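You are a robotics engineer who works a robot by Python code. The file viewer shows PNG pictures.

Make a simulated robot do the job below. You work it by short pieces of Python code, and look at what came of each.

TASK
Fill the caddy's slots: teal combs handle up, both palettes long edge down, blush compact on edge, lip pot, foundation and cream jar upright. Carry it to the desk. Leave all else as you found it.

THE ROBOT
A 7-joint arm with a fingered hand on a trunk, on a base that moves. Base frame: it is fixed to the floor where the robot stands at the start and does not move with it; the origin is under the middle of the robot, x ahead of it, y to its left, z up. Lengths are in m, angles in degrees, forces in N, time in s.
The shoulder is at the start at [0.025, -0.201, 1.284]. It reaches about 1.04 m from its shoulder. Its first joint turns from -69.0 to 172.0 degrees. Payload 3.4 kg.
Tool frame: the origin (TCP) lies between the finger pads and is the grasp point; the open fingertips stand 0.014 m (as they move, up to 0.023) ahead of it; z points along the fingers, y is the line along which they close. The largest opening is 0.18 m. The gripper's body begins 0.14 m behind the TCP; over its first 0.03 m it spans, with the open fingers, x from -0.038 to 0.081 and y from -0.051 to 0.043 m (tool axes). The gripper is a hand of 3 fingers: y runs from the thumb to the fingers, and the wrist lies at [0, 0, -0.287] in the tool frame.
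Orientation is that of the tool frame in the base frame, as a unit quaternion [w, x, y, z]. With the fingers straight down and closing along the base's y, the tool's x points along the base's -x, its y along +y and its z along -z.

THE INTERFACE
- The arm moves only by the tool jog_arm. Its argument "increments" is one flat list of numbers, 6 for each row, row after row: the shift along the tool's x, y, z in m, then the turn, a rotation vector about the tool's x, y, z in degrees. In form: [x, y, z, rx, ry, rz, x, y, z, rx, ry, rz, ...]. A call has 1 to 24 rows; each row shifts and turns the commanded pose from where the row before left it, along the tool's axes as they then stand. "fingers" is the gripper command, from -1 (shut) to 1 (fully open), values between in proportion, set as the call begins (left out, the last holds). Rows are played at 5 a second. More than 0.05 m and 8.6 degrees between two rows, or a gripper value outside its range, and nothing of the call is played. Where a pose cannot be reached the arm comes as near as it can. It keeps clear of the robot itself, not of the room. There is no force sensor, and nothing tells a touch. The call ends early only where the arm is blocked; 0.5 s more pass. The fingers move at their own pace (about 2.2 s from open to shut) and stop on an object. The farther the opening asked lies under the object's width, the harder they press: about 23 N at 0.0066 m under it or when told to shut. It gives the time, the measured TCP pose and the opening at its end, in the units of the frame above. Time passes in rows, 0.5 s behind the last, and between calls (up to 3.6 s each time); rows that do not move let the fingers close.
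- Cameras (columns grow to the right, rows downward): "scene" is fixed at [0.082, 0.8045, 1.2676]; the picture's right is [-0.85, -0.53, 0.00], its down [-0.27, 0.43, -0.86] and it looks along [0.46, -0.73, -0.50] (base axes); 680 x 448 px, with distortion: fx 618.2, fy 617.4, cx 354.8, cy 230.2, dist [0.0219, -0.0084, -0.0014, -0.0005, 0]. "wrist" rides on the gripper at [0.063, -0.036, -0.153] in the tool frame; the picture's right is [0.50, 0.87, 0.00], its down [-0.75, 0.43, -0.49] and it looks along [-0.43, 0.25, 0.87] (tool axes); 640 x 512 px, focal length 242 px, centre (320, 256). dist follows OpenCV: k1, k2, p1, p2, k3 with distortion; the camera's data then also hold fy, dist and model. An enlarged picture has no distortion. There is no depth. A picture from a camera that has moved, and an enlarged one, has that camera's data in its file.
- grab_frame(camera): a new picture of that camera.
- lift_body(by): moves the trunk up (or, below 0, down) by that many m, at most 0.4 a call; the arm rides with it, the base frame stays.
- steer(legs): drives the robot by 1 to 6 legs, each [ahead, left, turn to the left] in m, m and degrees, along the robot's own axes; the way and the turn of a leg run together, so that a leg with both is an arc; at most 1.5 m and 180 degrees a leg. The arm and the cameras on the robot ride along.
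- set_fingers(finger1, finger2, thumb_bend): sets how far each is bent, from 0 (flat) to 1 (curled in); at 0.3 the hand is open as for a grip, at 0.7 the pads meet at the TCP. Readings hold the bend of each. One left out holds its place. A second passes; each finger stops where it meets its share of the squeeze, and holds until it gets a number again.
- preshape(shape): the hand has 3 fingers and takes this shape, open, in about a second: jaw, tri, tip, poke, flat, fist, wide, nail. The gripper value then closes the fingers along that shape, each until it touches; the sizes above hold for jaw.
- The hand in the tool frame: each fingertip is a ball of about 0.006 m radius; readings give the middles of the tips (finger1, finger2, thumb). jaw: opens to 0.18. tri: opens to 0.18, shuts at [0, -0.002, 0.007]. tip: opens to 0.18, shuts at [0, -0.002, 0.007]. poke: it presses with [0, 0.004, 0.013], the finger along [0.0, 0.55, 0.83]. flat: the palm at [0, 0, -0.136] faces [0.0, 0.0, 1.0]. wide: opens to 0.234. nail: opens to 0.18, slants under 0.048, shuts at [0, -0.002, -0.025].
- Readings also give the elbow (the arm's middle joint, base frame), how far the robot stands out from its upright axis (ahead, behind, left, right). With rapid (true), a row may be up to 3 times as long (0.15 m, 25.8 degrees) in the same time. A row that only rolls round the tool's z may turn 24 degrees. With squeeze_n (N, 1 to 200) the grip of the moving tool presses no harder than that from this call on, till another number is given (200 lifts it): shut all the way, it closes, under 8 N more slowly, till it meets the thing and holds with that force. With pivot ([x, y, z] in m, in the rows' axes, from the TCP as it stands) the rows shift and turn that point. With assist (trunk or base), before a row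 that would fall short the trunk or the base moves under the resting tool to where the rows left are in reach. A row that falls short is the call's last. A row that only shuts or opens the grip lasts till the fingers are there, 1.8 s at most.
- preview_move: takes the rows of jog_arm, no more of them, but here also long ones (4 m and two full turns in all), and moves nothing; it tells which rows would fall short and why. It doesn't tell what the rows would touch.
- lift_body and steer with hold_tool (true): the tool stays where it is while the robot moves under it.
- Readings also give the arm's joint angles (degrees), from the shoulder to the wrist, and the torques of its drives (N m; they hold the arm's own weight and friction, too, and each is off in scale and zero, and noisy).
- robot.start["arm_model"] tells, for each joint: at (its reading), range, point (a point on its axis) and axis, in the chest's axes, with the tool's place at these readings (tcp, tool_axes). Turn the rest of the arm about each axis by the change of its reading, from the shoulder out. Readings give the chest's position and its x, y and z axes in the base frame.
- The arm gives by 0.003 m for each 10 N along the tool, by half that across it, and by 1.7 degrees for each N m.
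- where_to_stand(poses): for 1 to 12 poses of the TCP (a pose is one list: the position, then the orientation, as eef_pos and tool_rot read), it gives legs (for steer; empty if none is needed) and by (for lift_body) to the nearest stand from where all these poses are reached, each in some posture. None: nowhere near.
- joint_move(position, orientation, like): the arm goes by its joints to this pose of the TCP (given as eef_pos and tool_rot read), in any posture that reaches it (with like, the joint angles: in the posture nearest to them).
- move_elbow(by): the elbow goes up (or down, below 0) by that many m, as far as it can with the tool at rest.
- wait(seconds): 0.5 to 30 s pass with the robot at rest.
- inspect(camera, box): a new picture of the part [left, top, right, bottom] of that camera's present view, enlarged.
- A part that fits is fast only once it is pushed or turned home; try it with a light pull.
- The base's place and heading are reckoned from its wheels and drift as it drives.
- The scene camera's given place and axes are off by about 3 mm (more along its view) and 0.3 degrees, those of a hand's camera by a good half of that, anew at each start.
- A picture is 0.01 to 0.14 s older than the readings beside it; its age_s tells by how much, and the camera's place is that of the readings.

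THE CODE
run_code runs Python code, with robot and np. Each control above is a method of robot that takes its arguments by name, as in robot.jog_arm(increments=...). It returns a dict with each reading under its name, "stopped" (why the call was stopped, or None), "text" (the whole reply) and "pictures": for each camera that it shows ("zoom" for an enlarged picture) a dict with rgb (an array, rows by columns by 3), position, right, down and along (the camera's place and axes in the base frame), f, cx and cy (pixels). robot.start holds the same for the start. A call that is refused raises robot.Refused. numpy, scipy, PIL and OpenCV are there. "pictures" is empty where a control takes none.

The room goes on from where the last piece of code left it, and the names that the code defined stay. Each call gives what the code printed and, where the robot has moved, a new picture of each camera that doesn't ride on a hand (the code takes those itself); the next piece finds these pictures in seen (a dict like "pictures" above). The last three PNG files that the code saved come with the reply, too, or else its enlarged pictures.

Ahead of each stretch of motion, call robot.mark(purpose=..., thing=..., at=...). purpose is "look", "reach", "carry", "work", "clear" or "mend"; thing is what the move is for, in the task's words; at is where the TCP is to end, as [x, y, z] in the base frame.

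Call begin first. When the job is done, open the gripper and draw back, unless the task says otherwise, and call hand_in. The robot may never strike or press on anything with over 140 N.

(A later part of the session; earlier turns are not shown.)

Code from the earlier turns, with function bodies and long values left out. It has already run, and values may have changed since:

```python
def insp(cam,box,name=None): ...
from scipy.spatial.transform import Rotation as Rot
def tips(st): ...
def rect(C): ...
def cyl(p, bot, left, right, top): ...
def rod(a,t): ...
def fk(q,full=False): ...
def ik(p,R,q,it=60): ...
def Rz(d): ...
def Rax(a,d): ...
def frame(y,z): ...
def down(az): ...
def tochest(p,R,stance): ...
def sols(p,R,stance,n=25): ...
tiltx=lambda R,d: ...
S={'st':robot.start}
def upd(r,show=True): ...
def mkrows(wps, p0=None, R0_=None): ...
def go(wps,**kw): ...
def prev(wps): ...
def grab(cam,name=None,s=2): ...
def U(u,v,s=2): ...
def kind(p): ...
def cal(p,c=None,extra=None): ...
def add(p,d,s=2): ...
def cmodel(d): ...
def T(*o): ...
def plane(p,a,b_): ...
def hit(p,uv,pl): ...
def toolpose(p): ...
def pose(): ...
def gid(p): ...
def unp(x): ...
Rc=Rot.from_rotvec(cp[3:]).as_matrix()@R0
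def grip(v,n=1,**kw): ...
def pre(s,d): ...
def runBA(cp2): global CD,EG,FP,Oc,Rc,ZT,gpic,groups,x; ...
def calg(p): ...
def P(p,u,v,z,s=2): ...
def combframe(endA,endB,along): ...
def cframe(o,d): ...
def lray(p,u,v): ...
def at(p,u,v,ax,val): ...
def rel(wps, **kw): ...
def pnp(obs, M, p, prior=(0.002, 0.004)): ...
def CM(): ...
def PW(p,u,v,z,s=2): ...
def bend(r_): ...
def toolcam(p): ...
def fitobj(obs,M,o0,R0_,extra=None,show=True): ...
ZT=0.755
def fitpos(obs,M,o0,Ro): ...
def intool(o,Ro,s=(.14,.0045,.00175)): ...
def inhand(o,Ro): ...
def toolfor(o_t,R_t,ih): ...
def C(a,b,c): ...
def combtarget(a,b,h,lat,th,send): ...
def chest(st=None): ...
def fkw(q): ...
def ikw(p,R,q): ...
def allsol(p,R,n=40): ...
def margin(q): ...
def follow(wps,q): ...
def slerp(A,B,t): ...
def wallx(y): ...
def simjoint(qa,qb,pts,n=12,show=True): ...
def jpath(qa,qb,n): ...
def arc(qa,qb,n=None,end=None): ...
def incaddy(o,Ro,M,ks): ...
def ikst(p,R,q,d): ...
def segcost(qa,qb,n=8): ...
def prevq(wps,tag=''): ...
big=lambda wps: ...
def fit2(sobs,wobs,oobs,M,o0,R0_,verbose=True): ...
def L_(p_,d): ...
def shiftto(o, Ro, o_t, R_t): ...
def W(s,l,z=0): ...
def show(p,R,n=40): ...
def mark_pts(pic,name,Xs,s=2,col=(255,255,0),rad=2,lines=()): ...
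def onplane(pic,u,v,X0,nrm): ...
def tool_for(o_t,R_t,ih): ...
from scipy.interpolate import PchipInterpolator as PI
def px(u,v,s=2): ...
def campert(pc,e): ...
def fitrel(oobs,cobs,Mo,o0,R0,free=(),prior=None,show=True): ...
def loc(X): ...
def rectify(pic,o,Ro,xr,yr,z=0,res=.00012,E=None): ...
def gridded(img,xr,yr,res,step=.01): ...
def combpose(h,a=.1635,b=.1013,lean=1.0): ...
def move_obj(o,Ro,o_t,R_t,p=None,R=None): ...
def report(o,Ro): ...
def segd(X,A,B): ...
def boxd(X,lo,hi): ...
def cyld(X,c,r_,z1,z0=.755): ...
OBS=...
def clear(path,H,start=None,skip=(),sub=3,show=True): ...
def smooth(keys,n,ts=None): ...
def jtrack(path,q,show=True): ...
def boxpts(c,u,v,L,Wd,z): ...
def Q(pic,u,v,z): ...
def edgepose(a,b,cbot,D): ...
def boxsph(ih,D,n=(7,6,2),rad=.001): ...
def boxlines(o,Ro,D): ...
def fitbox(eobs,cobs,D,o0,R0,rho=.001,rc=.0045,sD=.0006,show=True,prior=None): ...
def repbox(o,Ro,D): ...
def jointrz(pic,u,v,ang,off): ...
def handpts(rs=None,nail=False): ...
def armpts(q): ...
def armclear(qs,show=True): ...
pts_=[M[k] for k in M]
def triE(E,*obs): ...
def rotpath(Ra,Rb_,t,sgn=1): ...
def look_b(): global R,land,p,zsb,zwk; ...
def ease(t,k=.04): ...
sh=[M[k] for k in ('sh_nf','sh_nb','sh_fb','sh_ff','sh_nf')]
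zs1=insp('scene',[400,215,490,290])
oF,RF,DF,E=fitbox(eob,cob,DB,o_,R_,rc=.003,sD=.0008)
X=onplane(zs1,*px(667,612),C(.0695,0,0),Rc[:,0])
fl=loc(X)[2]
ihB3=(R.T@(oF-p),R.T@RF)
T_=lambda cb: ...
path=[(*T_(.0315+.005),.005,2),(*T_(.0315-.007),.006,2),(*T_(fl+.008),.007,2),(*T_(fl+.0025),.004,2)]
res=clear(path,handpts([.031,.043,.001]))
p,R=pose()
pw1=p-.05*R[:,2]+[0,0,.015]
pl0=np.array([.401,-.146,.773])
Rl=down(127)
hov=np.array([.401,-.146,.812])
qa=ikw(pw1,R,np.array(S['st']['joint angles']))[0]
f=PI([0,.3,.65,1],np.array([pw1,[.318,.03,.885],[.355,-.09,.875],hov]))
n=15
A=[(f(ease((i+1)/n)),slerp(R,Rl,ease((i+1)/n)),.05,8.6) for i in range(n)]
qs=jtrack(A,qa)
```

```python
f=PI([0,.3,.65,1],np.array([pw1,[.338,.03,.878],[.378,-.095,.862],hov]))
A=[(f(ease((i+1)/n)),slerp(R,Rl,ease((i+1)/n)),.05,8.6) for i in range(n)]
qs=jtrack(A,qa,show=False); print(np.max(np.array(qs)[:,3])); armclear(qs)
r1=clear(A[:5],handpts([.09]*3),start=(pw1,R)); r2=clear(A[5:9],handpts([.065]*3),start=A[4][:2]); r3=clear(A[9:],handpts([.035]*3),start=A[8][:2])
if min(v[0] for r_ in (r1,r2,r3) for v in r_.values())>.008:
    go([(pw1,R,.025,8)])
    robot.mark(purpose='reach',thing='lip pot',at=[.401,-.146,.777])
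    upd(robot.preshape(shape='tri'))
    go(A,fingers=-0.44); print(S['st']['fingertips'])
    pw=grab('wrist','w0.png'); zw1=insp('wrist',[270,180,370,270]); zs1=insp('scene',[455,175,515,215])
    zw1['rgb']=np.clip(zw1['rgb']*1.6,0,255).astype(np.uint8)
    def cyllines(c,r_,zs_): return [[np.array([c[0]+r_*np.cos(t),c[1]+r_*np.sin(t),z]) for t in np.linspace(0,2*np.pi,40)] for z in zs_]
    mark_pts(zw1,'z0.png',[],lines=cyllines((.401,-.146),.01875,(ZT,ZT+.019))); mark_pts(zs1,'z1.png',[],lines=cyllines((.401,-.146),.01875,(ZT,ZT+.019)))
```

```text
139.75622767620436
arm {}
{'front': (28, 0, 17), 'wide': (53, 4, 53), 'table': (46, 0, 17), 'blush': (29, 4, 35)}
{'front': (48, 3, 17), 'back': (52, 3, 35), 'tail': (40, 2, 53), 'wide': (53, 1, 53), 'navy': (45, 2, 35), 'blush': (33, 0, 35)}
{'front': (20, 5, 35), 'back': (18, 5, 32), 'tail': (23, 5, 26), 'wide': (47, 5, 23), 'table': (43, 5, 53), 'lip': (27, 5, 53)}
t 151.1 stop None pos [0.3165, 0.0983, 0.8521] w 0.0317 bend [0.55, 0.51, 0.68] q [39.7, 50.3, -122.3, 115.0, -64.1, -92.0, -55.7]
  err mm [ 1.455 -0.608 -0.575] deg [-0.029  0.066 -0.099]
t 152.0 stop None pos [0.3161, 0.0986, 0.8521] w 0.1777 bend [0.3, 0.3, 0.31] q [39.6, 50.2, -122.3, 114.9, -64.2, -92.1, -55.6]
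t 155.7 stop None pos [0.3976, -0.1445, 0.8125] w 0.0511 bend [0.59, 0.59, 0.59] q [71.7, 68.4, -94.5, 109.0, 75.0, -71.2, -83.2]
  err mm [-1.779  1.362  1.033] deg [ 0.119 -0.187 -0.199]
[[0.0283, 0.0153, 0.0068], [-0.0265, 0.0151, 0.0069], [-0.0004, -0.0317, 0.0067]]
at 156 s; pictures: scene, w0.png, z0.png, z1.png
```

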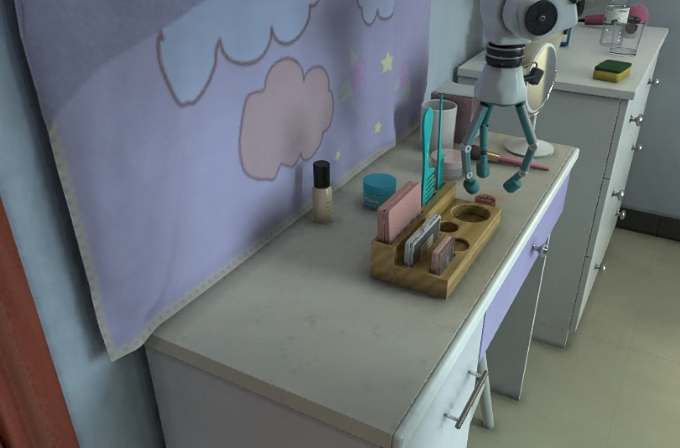

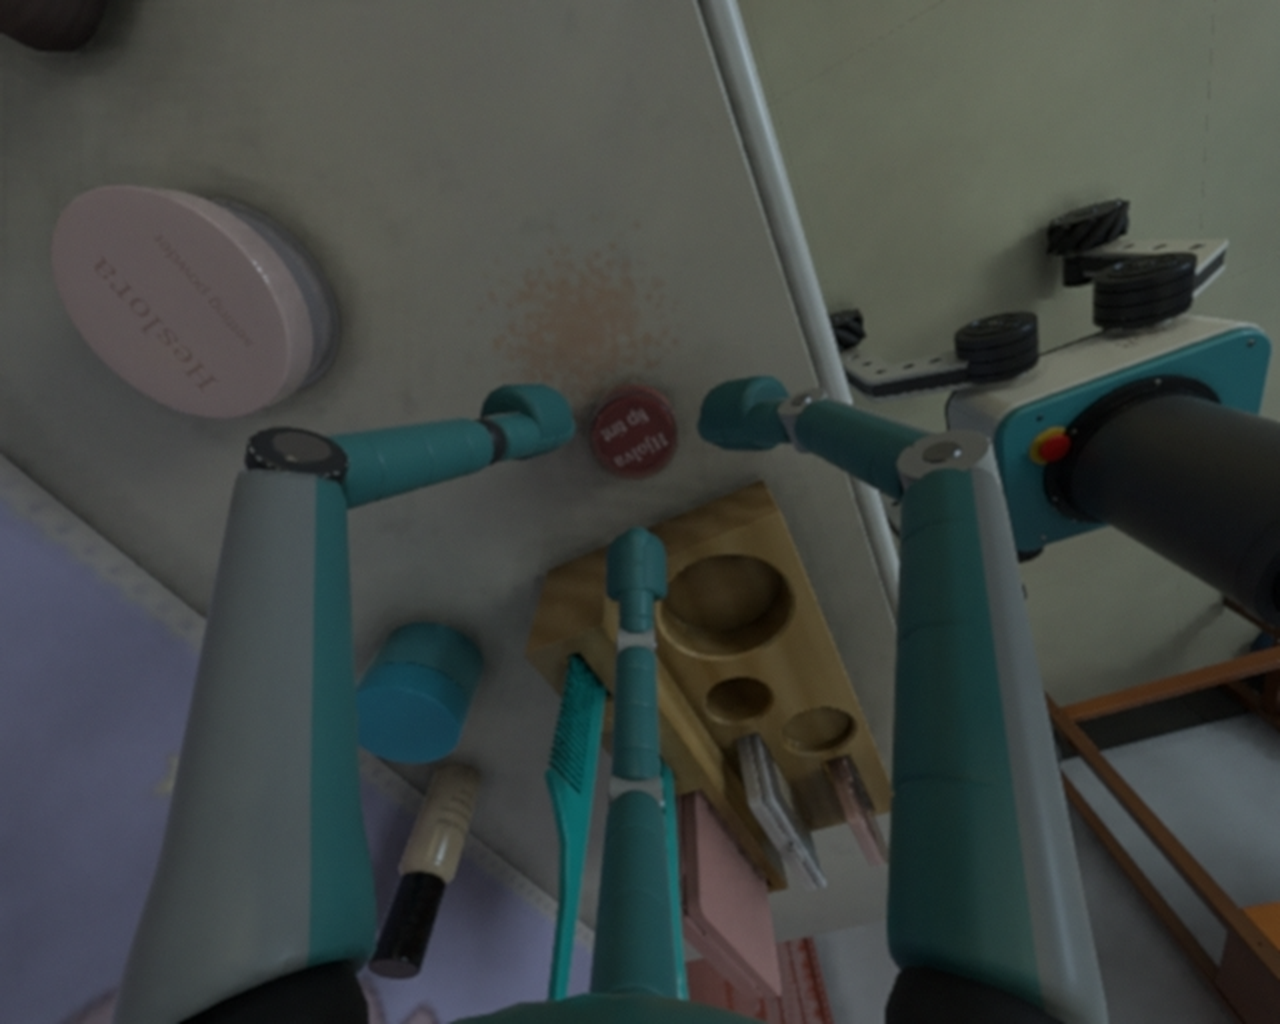

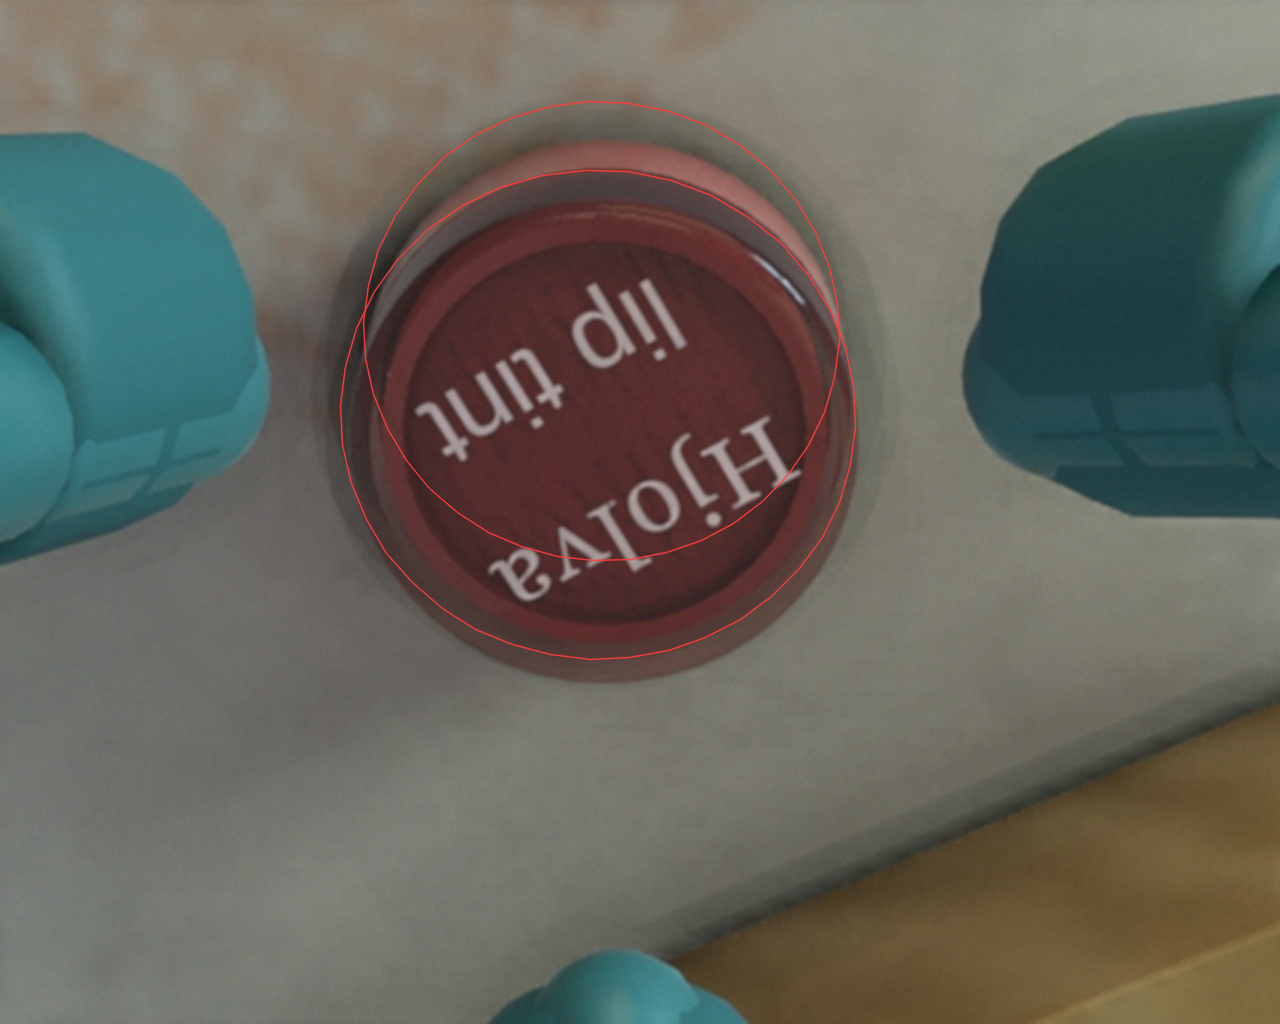

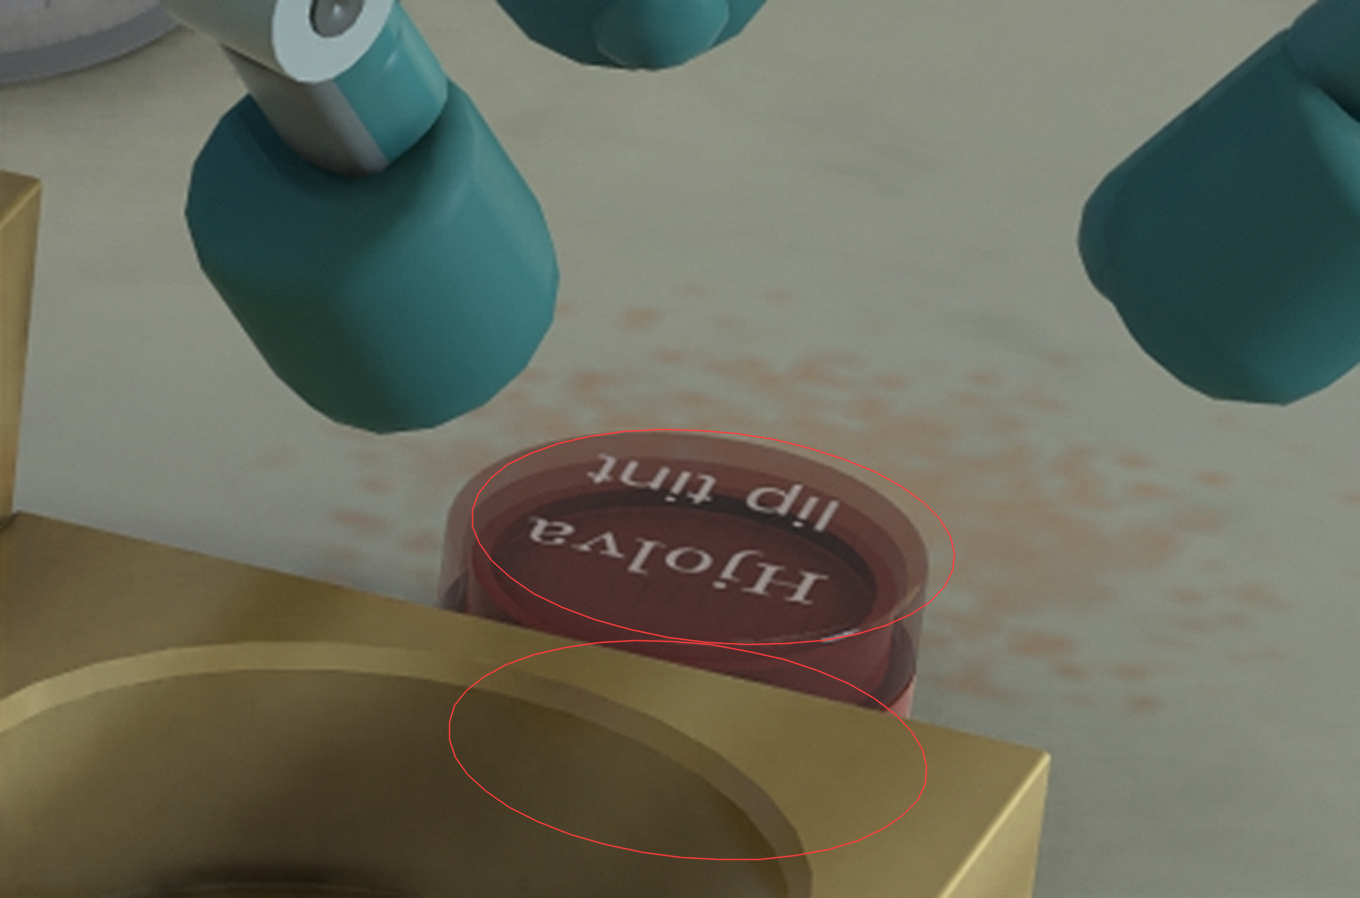

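```python
E0={'s':np.zeros(6),'w':np.zeros(6)}
for a_,b_ in (((556,532),(522,577)),((604,470),(443,428)),((793,587),(765,460))): print(triE(E0,(zs1,*a_),(zw1,*b_)))
def fitcirc(pic,uvs,z):
    X=np.array([Q(pic,u,v,z) for u,v in uvs]); A_=np.c_[2*X[:,:2],np.ones(len(X))]; s=np.linalg.lstsq(A_,(X[:,:2]**2).sum(1),rcond=None)[0]
    return s[:2],np.sqrt(s[2]+s[:2]@s[:2])
print(fitcirc(zw1,[(346,440),(400,588),(605,683),(800,585),(858,440),(760,255),(600,200)],ZT+.019))
zs2=insp('scene',[430,215,490,260]); 
def hole(a,b,r_,c_): return [C(a+r_*np.cos(t),b+r_*np.sin(t),c_) for t in np.linspace(0,2*np.pi,50)]
mark_pts(zs2,'z0.png',[],lines=[hole(.0969,.0257,.0215,.0315),hole(.0969,.0257,.020,.025),hole(.1417,.0565,.019,.0315)])
```

```text
[ 0.411 -0.138  0.775]
[ 0.412 -0.15   0.775]
[ 0.391 -0.139  0.775]
(array([ 0.402, -0.144]), np.float64(0.018627603573608615))
at 156 s; pictures: z0.png
```

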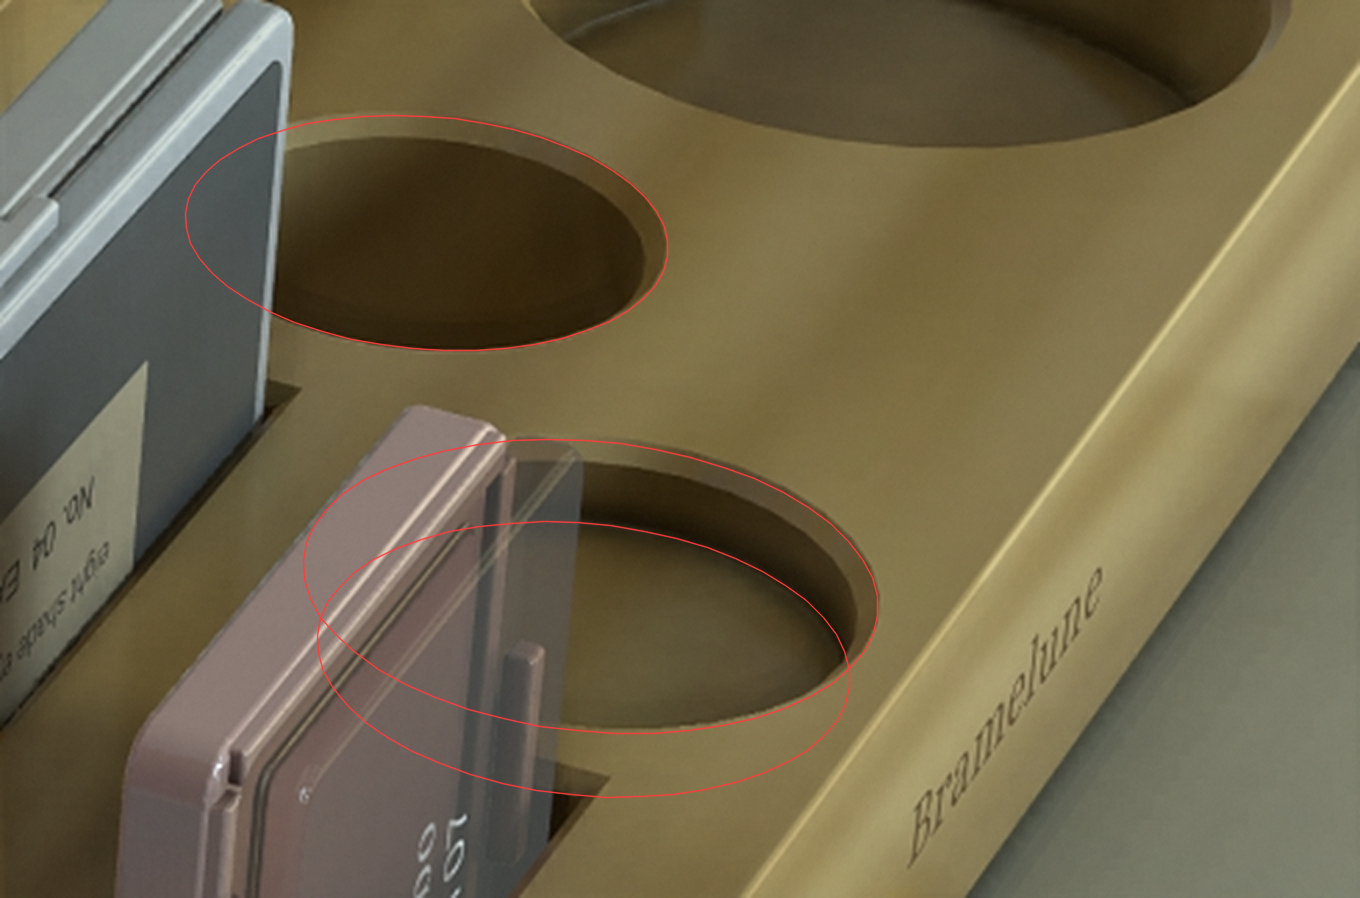

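```python
cl=np.array([.402,-.1442])
tg=np.array([*cl,.7772]); t1=np.array([*cl,.795])
go([(t1,Rl,.01,2),(tg,Rl,.007,2)])
grip(-0.645)
p,R=pose()
zw1=insp('wrist',[260,170,380,290]); zs1=insp('scene',[445,165,525,218])
zw1['rgb']=np.clip(zw1['rgb']*1.6,0,255).astype(np.uint8)
land=[p+R@np.array(t) for t in S['st']['fingertips']]; print(land)
mark_pts(zw1,'z0.png',land,lines=cyllines(cl,.0186,(ZT,ZT+.020))); mark_pts(zs1,'z1.png',land,lines=cyllines(cl,.0186,(ZT+.020,)))
```

```text
t 157.2 stop None pos [0.4026, -0.1426, 0.7773] w 0.0511 bend [0.59, 0.59, 0.59] q [68.5, 66.0, -95.3, 105.5, 72.9, -67.8, -83.3]
  err mm [2.01  1.059 0.373] deg [ 0.139 -0.22  -0.115]
t 158.6 stop None pos [0.4026, -0.1429, 0.7774] w 0.0372 bend [0.63, 0.63, 0.62] q [68.5, 66.1, -95.3, 105.5, 72.9, -67.8, -83.3]
  tips [[0.0192, 0.0101, 0.006], [-0.0202, 0.0113, 0.0053], [0.0001, -0.0207, 0.005]]
[array([ 0.383, -0.147,  0.772]), array([ 0.413, -0.122,  0.772]), array([ 0.416, -0.16 ,  0.773])]
at 159 s; pictures: scene, z0.png, z1.png
```

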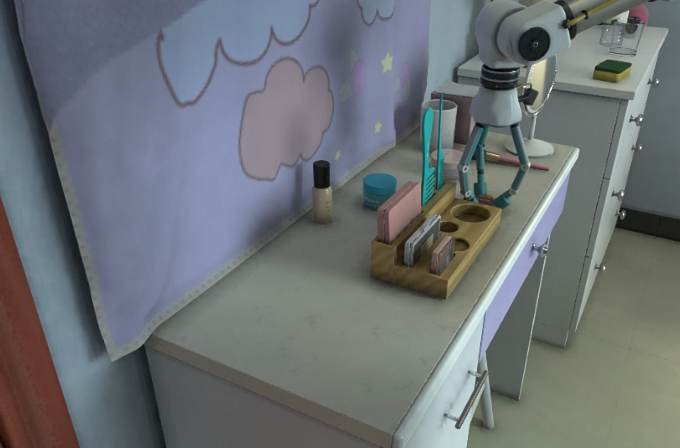

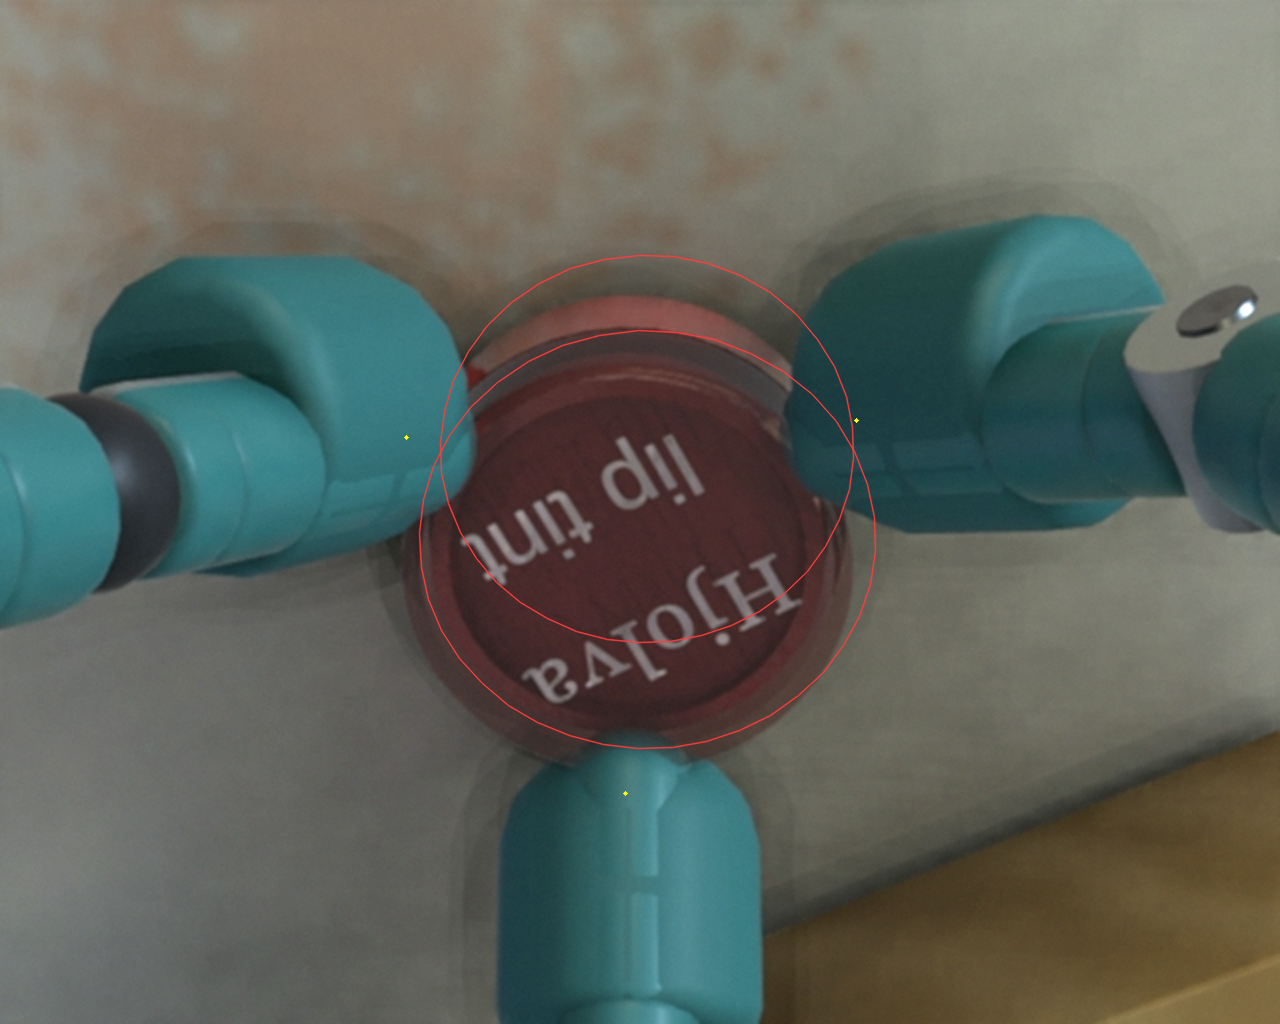

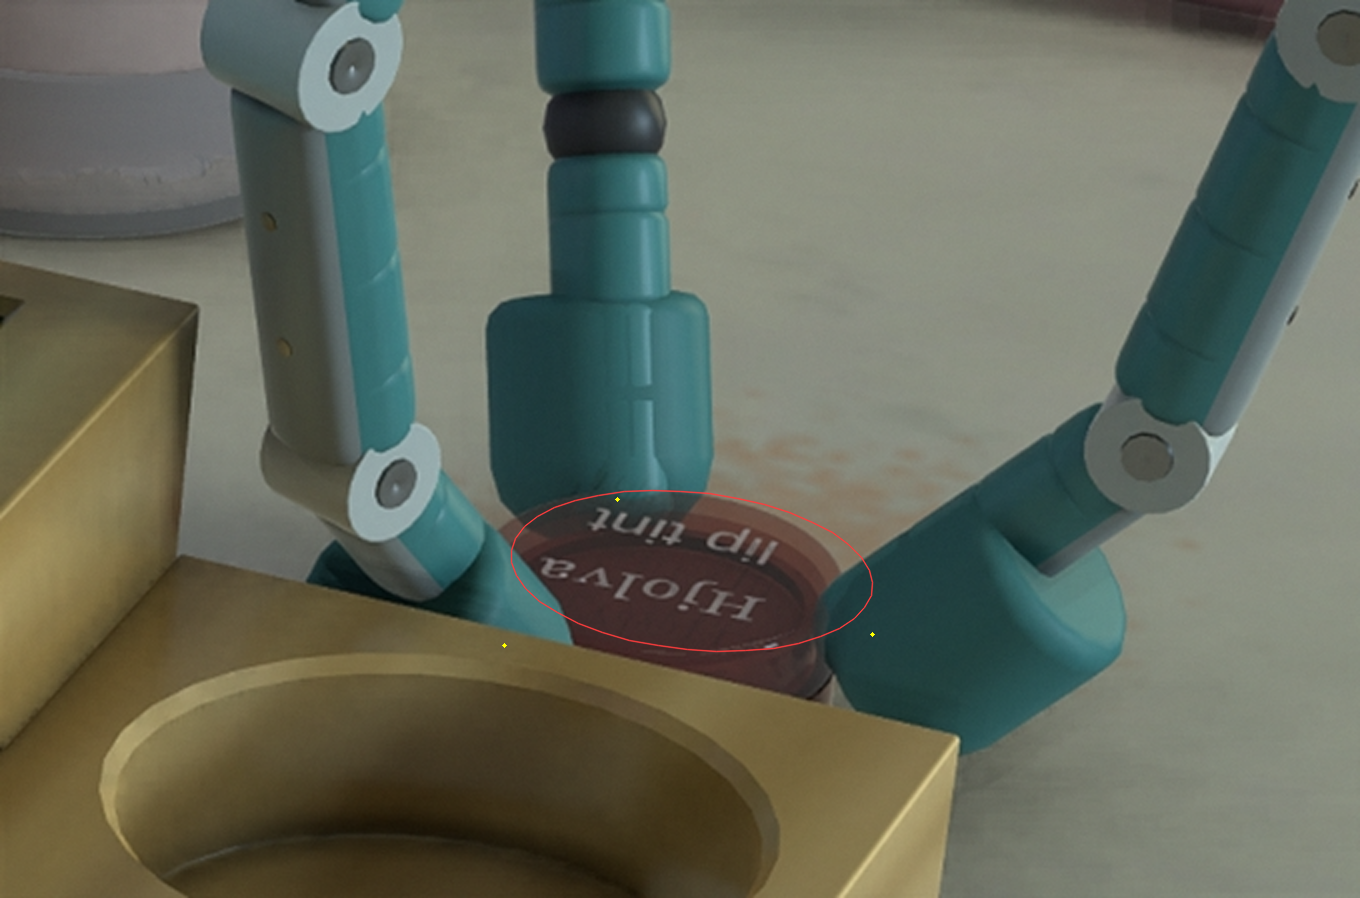

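```python
p,R=pose()
cl2,_=fitcirc(zw1,[(402,560),(460,705),(530,757),(740,745),(820,670),(851,560),(630,352)],ZT+.0195); print(cl2,_, p)
ihL=R.T@(np.array([*cl2,ZT])-p); print(ihL)
def cylsph(c_,r_,h,Rt,n=12):
    z=Rt.T@np.array([0,0,1.]); u=np.cross(z,[1,0,0]); u/=np.linalg.norm(u); v=np.cross(z,u)
    return np.array([[*(c_+z*hh+r_*(u*np.cos(t)+v*np.sin(t))),.0005] for hh in np.linspace(0,h,4) for t in np.linspace(0,2*np.pi,n,endpoint=False)])
HL=np.vstack([handpts([.023]*3),cylsph(ihL,.0186,.02,R)])
OBS.pop('lip',None)
ph=C(.0969,.0257,.0315+.007)-Rl@ihL
f=PI([0,.22,.42,.7,.85,1],np.array([p,[.395,-.145,.822],[.374,-.09,.842],[.371,.025,.843],ph+[0,0,.022],ph]))
n=15
A=[(f(ease((i+1)/n,.06)),Rl,.05,8.6) for i in range(n)]
qs=jtrack(A,np.array(S['st']['joint angles']),show=False); armclear(qs); res=clear(A,HL); prevq(A)
```

```text
[ 0.405 -0.143] 0.01878832275778322 [ 0.404 -0.143  0.778]
[-0.001  0.     0.023]
arm {}
{'front': (6, 14, 63), 'back': (10, 0, 27), 'tail': (17, 0, 23), 'wide': (28, 11, 41), 'table': (3, 0, 63), 'pink': (34, 14, 26), 'navy': (11, 14, 32), 'blush': (2, 14, 34)}
 15 rows: every row is in reach
at 159 s; pictures: scene
```

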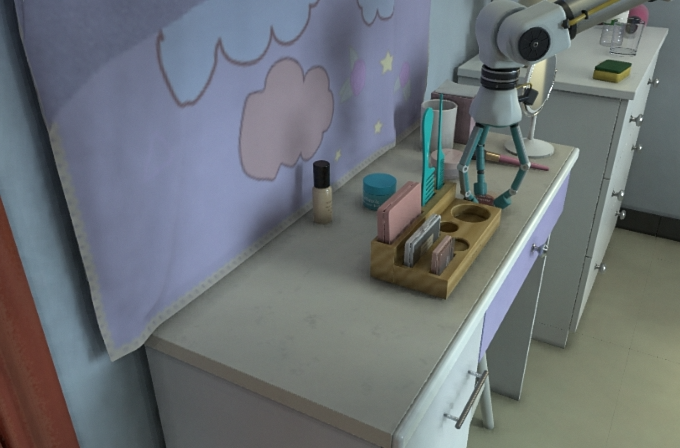

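```python
Rl2=down(124); ph=C(.0969,.0257,.0315+.007)-Rl2@ihL
f=PI([0,.22,.42,.7,.85,1],np.array([p,[.395,-.145,.822],[.374,-.09,.842],[.371,.025,.843],ph+[0,0,.022],ph]))
A=[(f(ease((i+1)/n,.06)),slerp(Rl,Rl2,min(1,(i+1)/10)),.05,8.6) for i in range(n)]
res=clear(A+[(ph-[0,0,.012],Rl2)],HL[:len(handpts([.023]*3))])
robot.mark(purpose='carry',thing='lip pot',at=[float(ph[0]),float(ph[1]),float(ph[2]-.0125)])
go(A); print(S['st']['fingertips'])
p,R=pose()
zw1=insp('wrist',[240,150,400,310]); zs1=insp('scene',[420,205,500,260])
zw1['rgb']=np.clip(zw1['rgb']*1.6,0,255).astype(np.uint8)
cb=p+R@ihL
mark_pts(zw1,'z0.png',pts_,lines=cyllines(cb,.0186,(cb[2],cb[2]+.020))+[hole(.0969,.0257,.0215,.0315)]); mark_pts(zs1,'z1.png',[],lines=cyllines(cb,.0186,(cb[2],cb[2]+.020))+[hole(.0969,.0257,.0215,.0315)])
print(loc(cb)*1000)
```

```text
{'front': (4, 15, 17), 'back': (10, 0, 27), 'tail': (17, 0, 23), 'wide': (31, 11, 41), 'table': (13, 0, 17), 'pink': (27, 15, 23), 'navy': (5, 15, 29), 'blush': (3, 14, 34)}
t 162.1 stop None pos [0.3731, 0.0486, 0.8188] w 0.0367 bend [0.63, 0.63, 0.62] q [70.7, 52.9, -95.1, 120.5, 68.3, -78.9, -53.4]
  err mm [-0.127 -1.823  0.711] deg [-0.122  0.415  0.012]
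[[0.019, 0.0112, 0.0058], [-0.0202, 0.0113, 0.0053], [0.0001, -0.0207, 0.005]]
[98.751 25.295 39.206]
at 162 s; pictures: scene, z0.png, z1.png
```

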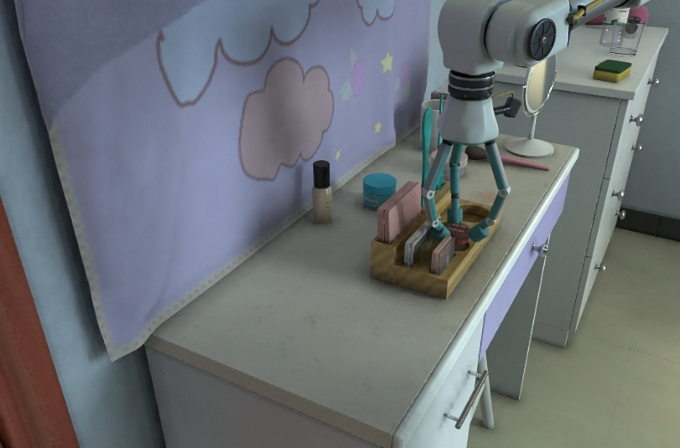

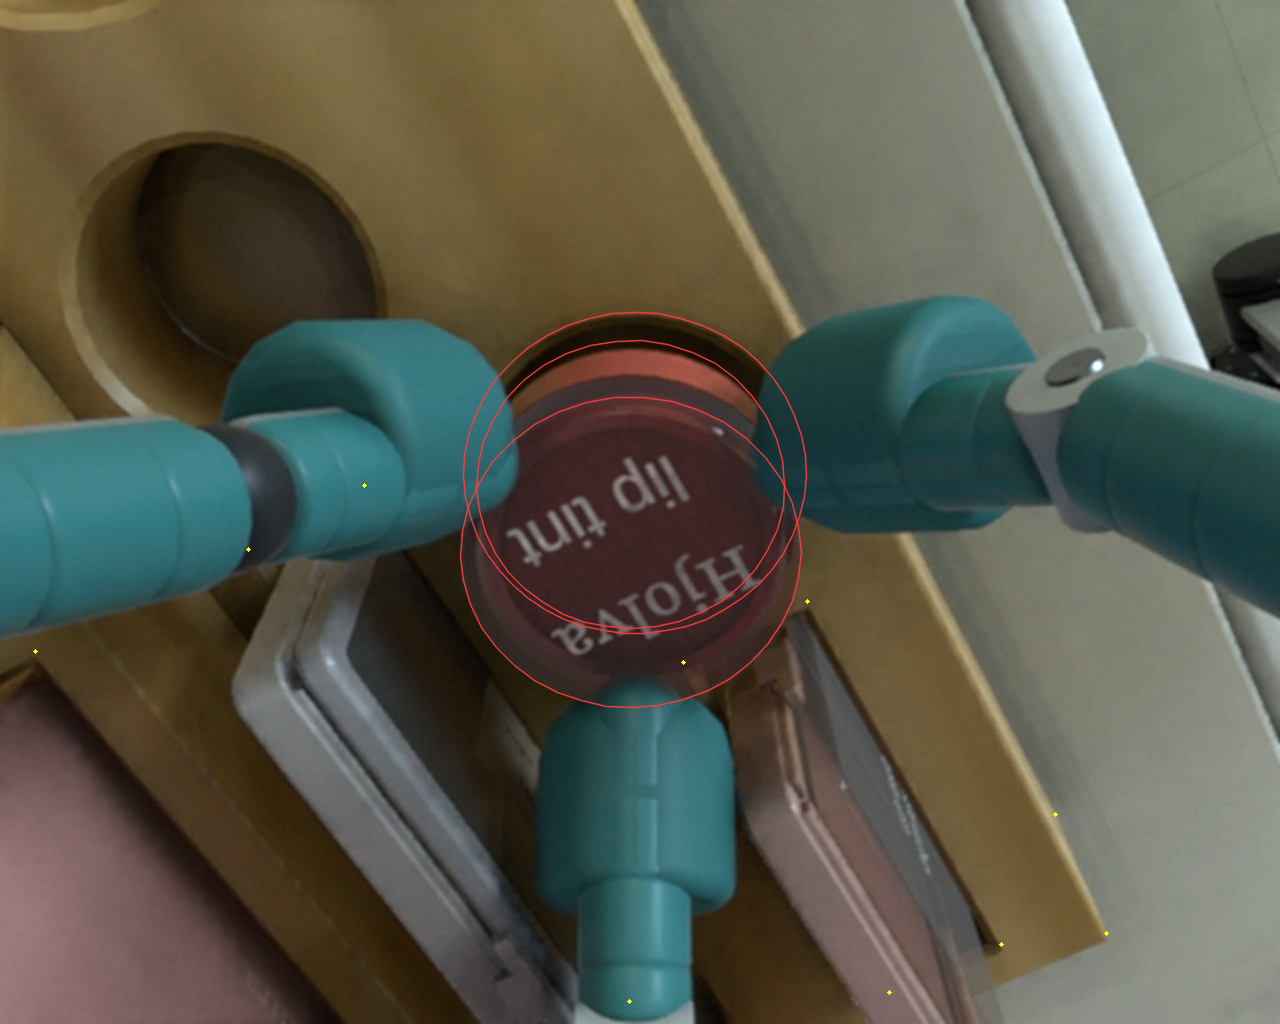

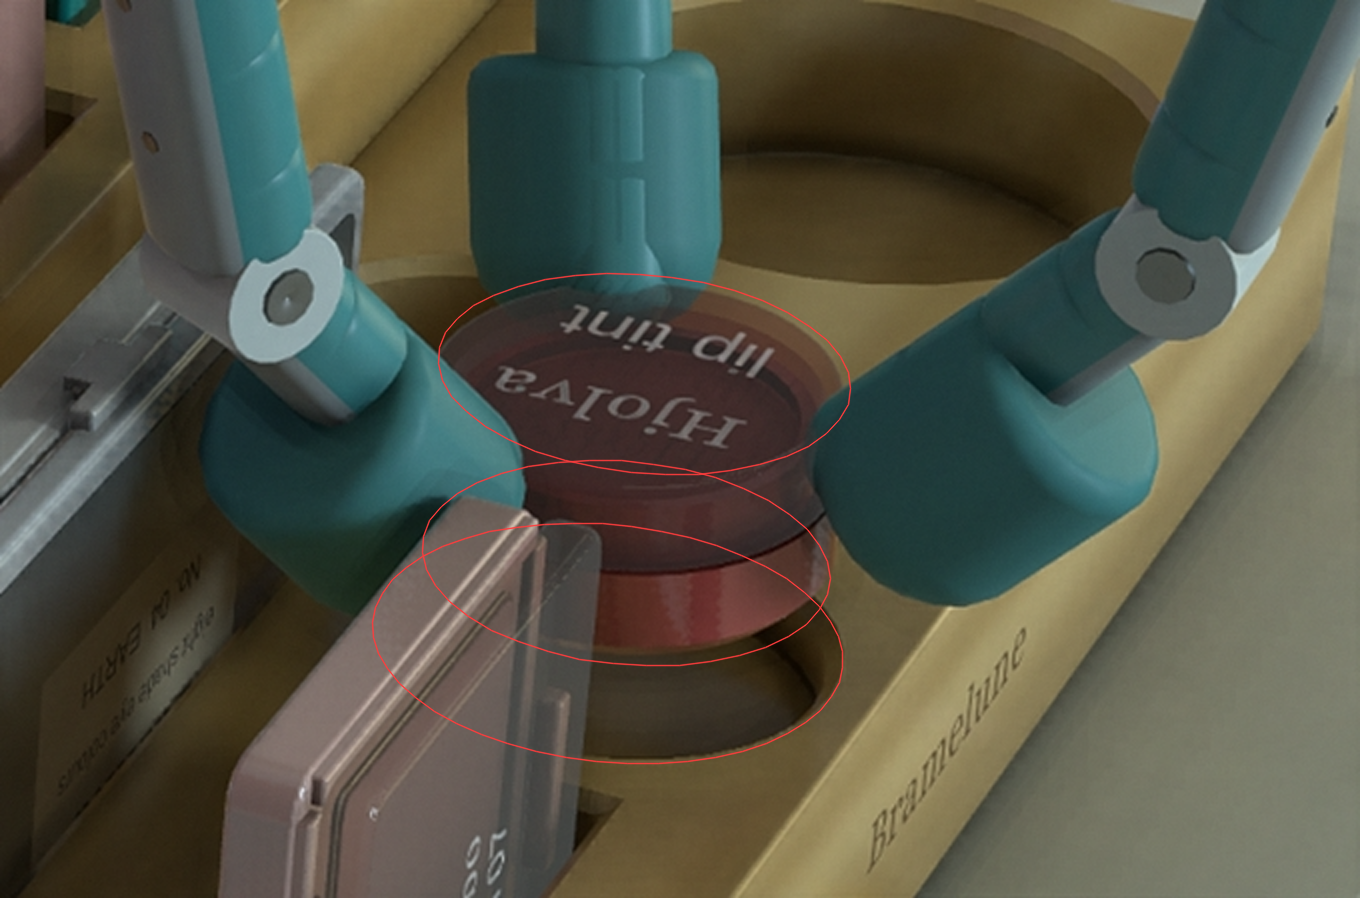

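```python
rel([(Rc@np.array([-.0022,.0006,-.004]),None,.005),(Rc@np.array([-.0022,.0006,-.0135]),None,.005)])
zs0=insp('scene',[420,205,500,260],'z0.png')
p,R=pose(); print(loc(p+R@ihL)*1000)
robot.mark(purpose='clear',thing='lip pot',at=[float(p[0]),float(p[1]),float(p[2]+.05)])
grip(-0.52)
zw1=insp('wrist',[240,150,400,310]); zs1=insp('scene',[420,205,500,260])
zw1['rgb']=np.clip(zw1['rgb']*1.6,0,255).astype(np.uint8)
cb=C(.0969,.0257,.025)
mark_pts(zw1,'z1.png',pts_,lines=cyllines(cb,.0186,(cb[2]+.020,))+[hole(.0969,.0257,.0215,.0315)]); mark_pts(zs1,'z2.png',[],lines=cyllines(cb,.0186,(cb[2]+.020,))+[hole(.0969,.0257,.0215,.0315)])
```

```text
t 163.2 stop None pos [0.3726, 0.0509, 0.8044] w 0.0367 bend [0.63, 0.63, 0.62] q [69.4, 52.1, -95.7, 119.4, 66.9, -77.9, -53.3]
  err mm [-0.4   -0.718 -1.249] deg [-0.151 -0.041  0.038]
[97.303 25.465 24.455]
t 164.0 stop None pos [0.3724, 0.0507, 0.804] w 0.041 bend [0.62, 0.61, 0.61] q [69.4, 52.1, -95.7, 119.4, 66.9, -77.8, -53.3]
  tips [[0.0208, 0.0134, 0.0066], [-0.0229, 0.0142, 0.0067], [0.0002, -0.0232, 0.0057]]
at 164 s; pictures: scene, z0.png, z1.png, z2.png
```

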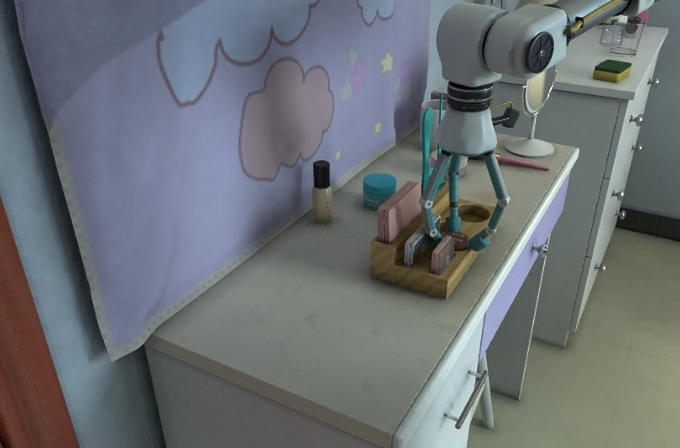

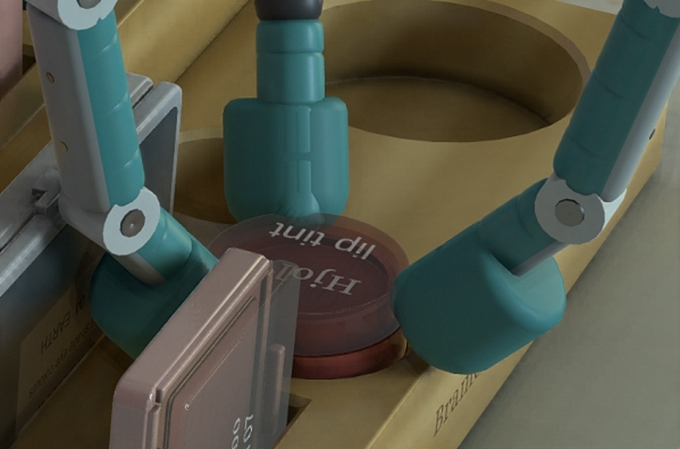

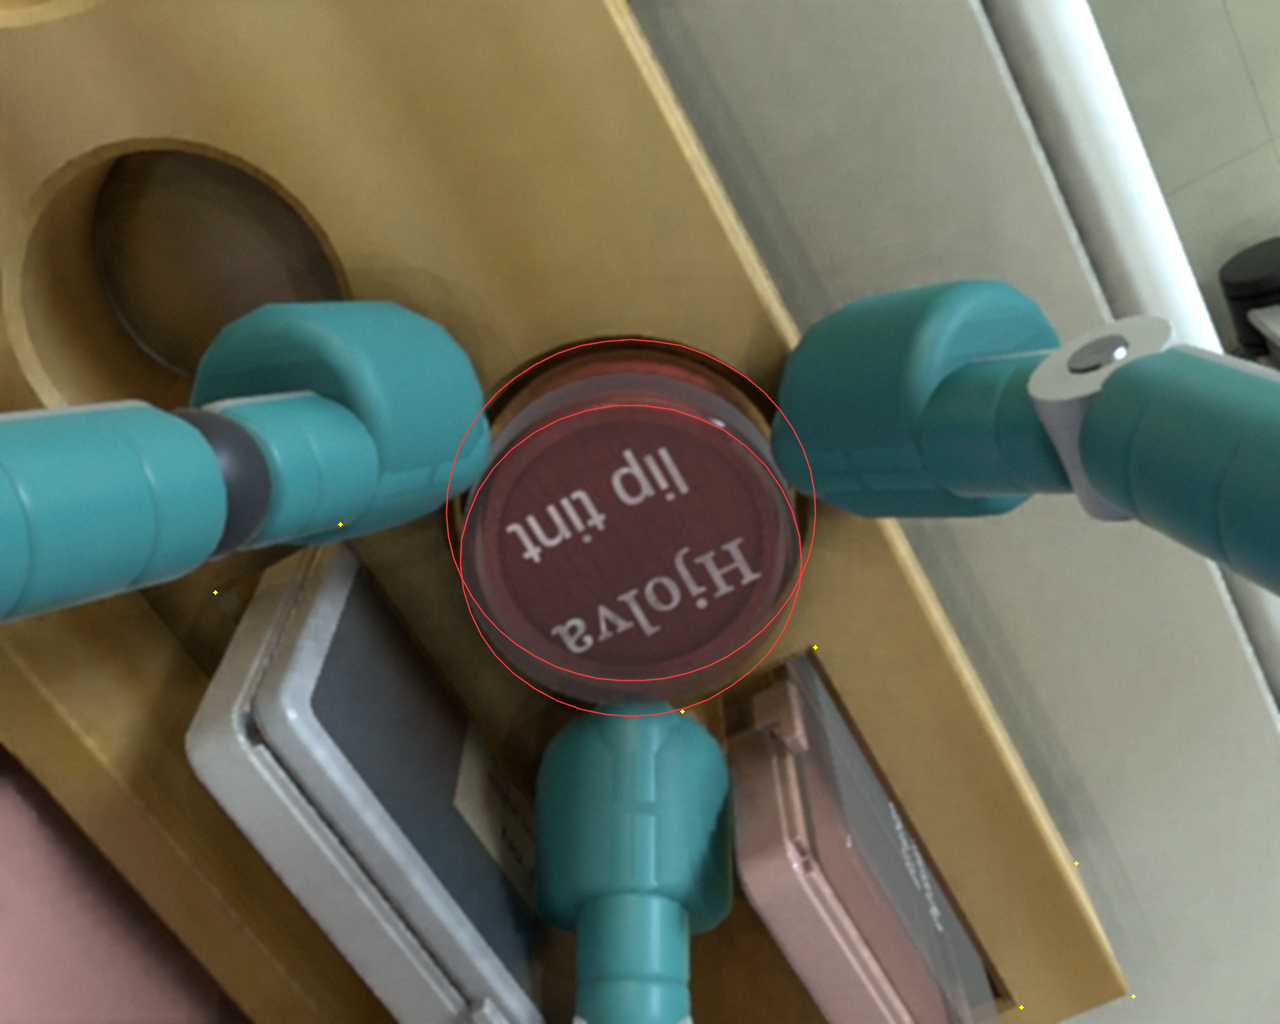

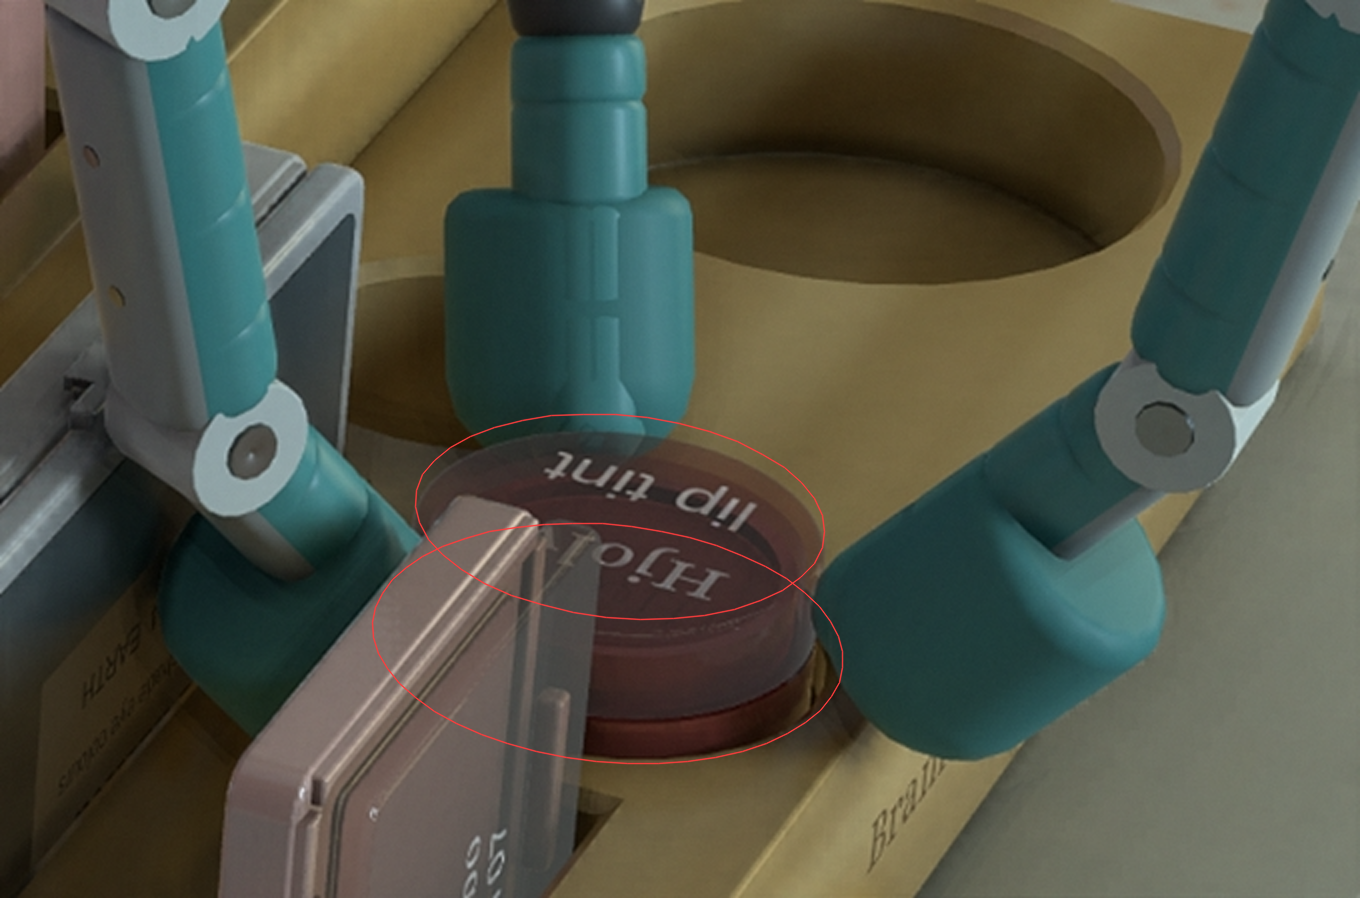

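```python
OBS['lip']=lambda X:cyld(X,C(.0969,.0257,0)[:2],.019,.803)
OBS['pink']=lambda X:boxd(X,[.006,.0906,.05],[.1205,.115,.109])
p,R=pose()
def lean(R0,az,deg):
    """lean the wrist toward azimuth az"""
    d=np.array([np.cos(np.radians(az)),np.sin(np.radians(az)),0]); ax_=np.cross([0,0,1.],d)
    return Rot.from_rotvec(ax_*np.radians(deg)).as_matrix()@R0
Rf=lean(down(123.5),183.5,12); print(Rf[:,2])
cf=np.array([.619,.0465]); gf=np.array([*cf,.843])-Rf[:,2]*.0065; hov=gf+[-.006,0,.045]
p1=p+[0,0,.045]
f=PI([0,.22,.45,.7,.88,1],np.array([p1,[.385,.085,.895],[.45,.118,.915],[.555,.10,.915],[.602,.058,.903],hov]))
n=14
A=[(f(ease((i+1)/n,.04)),slerp(R,Rf,min(1,(i+1)/10)),.05,8.6) for i in range(n)]
Hf=handpts([.028]*3)
path=[(p+[0,0,.012],R,.012,8),(p1,R,.02,8)]+A
qs=jtrack(path+[(gf,Rf)],np.array(S['st']['joint angles'])); armclear(qs); res=clear(A+[(gf,Rf)],Hf,start=(p1,R)); prevq(path+[(gf,Rf,.05,8)])
```

```text
[ 0.208  0.013 -0.978]
[0.372 0.049 0.816] [ 70.  52. -95. 120.  68. -79. -54.] 0 dq 1
[0.372 0.049 0.849] [ 73.  53. -93. 122.  71. -81. -53.] 0 dq 3
[0.373 0.058 0.863] [ 74.  53. -93. 124.  71. -82. -51.] 0 dq 2
[0.376 0.068 0.876] [ 75.  53. -92. 125.  71. -83. -50.] 0 dq 2
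[0.381 0.078 0.889] [ 76.  52. -92. 126.  71. -84. -48.] 0 dq 1
[0.388 0.089 0.898] [ 77.  50. -91. 126.  71. -85. -47.] 0 dq 1
[0.408 0.104 0.908] [ 78.  47. -91. 123.  71. -85. -47.] 0 dq 3
[0.437 0.116 0.914] [ 78.  44. -90. 119.  71. -85. -48.] 0 dq 4
[0.469 0.117 0.915] [ 79.  42. -90. 114.  71. -84. -51.] 0 dq 5
[0.51  0.111 0.915] [ 79.  40. -90. 107.  71. -82. -56.] 0 dq 7
[0.546 0.103 0.915] [ 80.  38. -89. 100.  71. -80. -60.] 0 dq 7
[0.572 0.09  0.913] [ 80.  37. -89.  95.  70. -78. -63.] 0 dq 5
[0.592 0.07  0.908] [ 80.  37. -89.  91.  71. -77. -68.] 0 dq 5
[0.603 0.057 0.902] [ 79.  37. -89.  88.  72. -76. -70.] 0 dq 3
[0.609 0.05  0.898] [ 79.  37. -89.  86.  72. -75. -72.] 0 dq 2
[0.612 0.046 0.894] [ 79.  37. -89.  85.  72. -75. -73.] 0 dq 1
[0.618 0.046 0.849] [ 76.  34. -91.  80.  70. -71. -74.] 0 dq 5
arm {'wall': (39, 16, 11)}
{'front': (51, 0, 35), 'back': (45, 0, 53), 'tail': (60, 0, 41), 'wide': (17, 4, 41), 'wall': (11, 14, 23), 'found': (4, 14, 53), 'pink': (31, 7, 17), 'navy': (20, 0, 35), 'blush': (21, 0, 35), 'lip': (38, 0, 53)}
 18 rows: every row is in reach
at 164 s; pictures: scene
```

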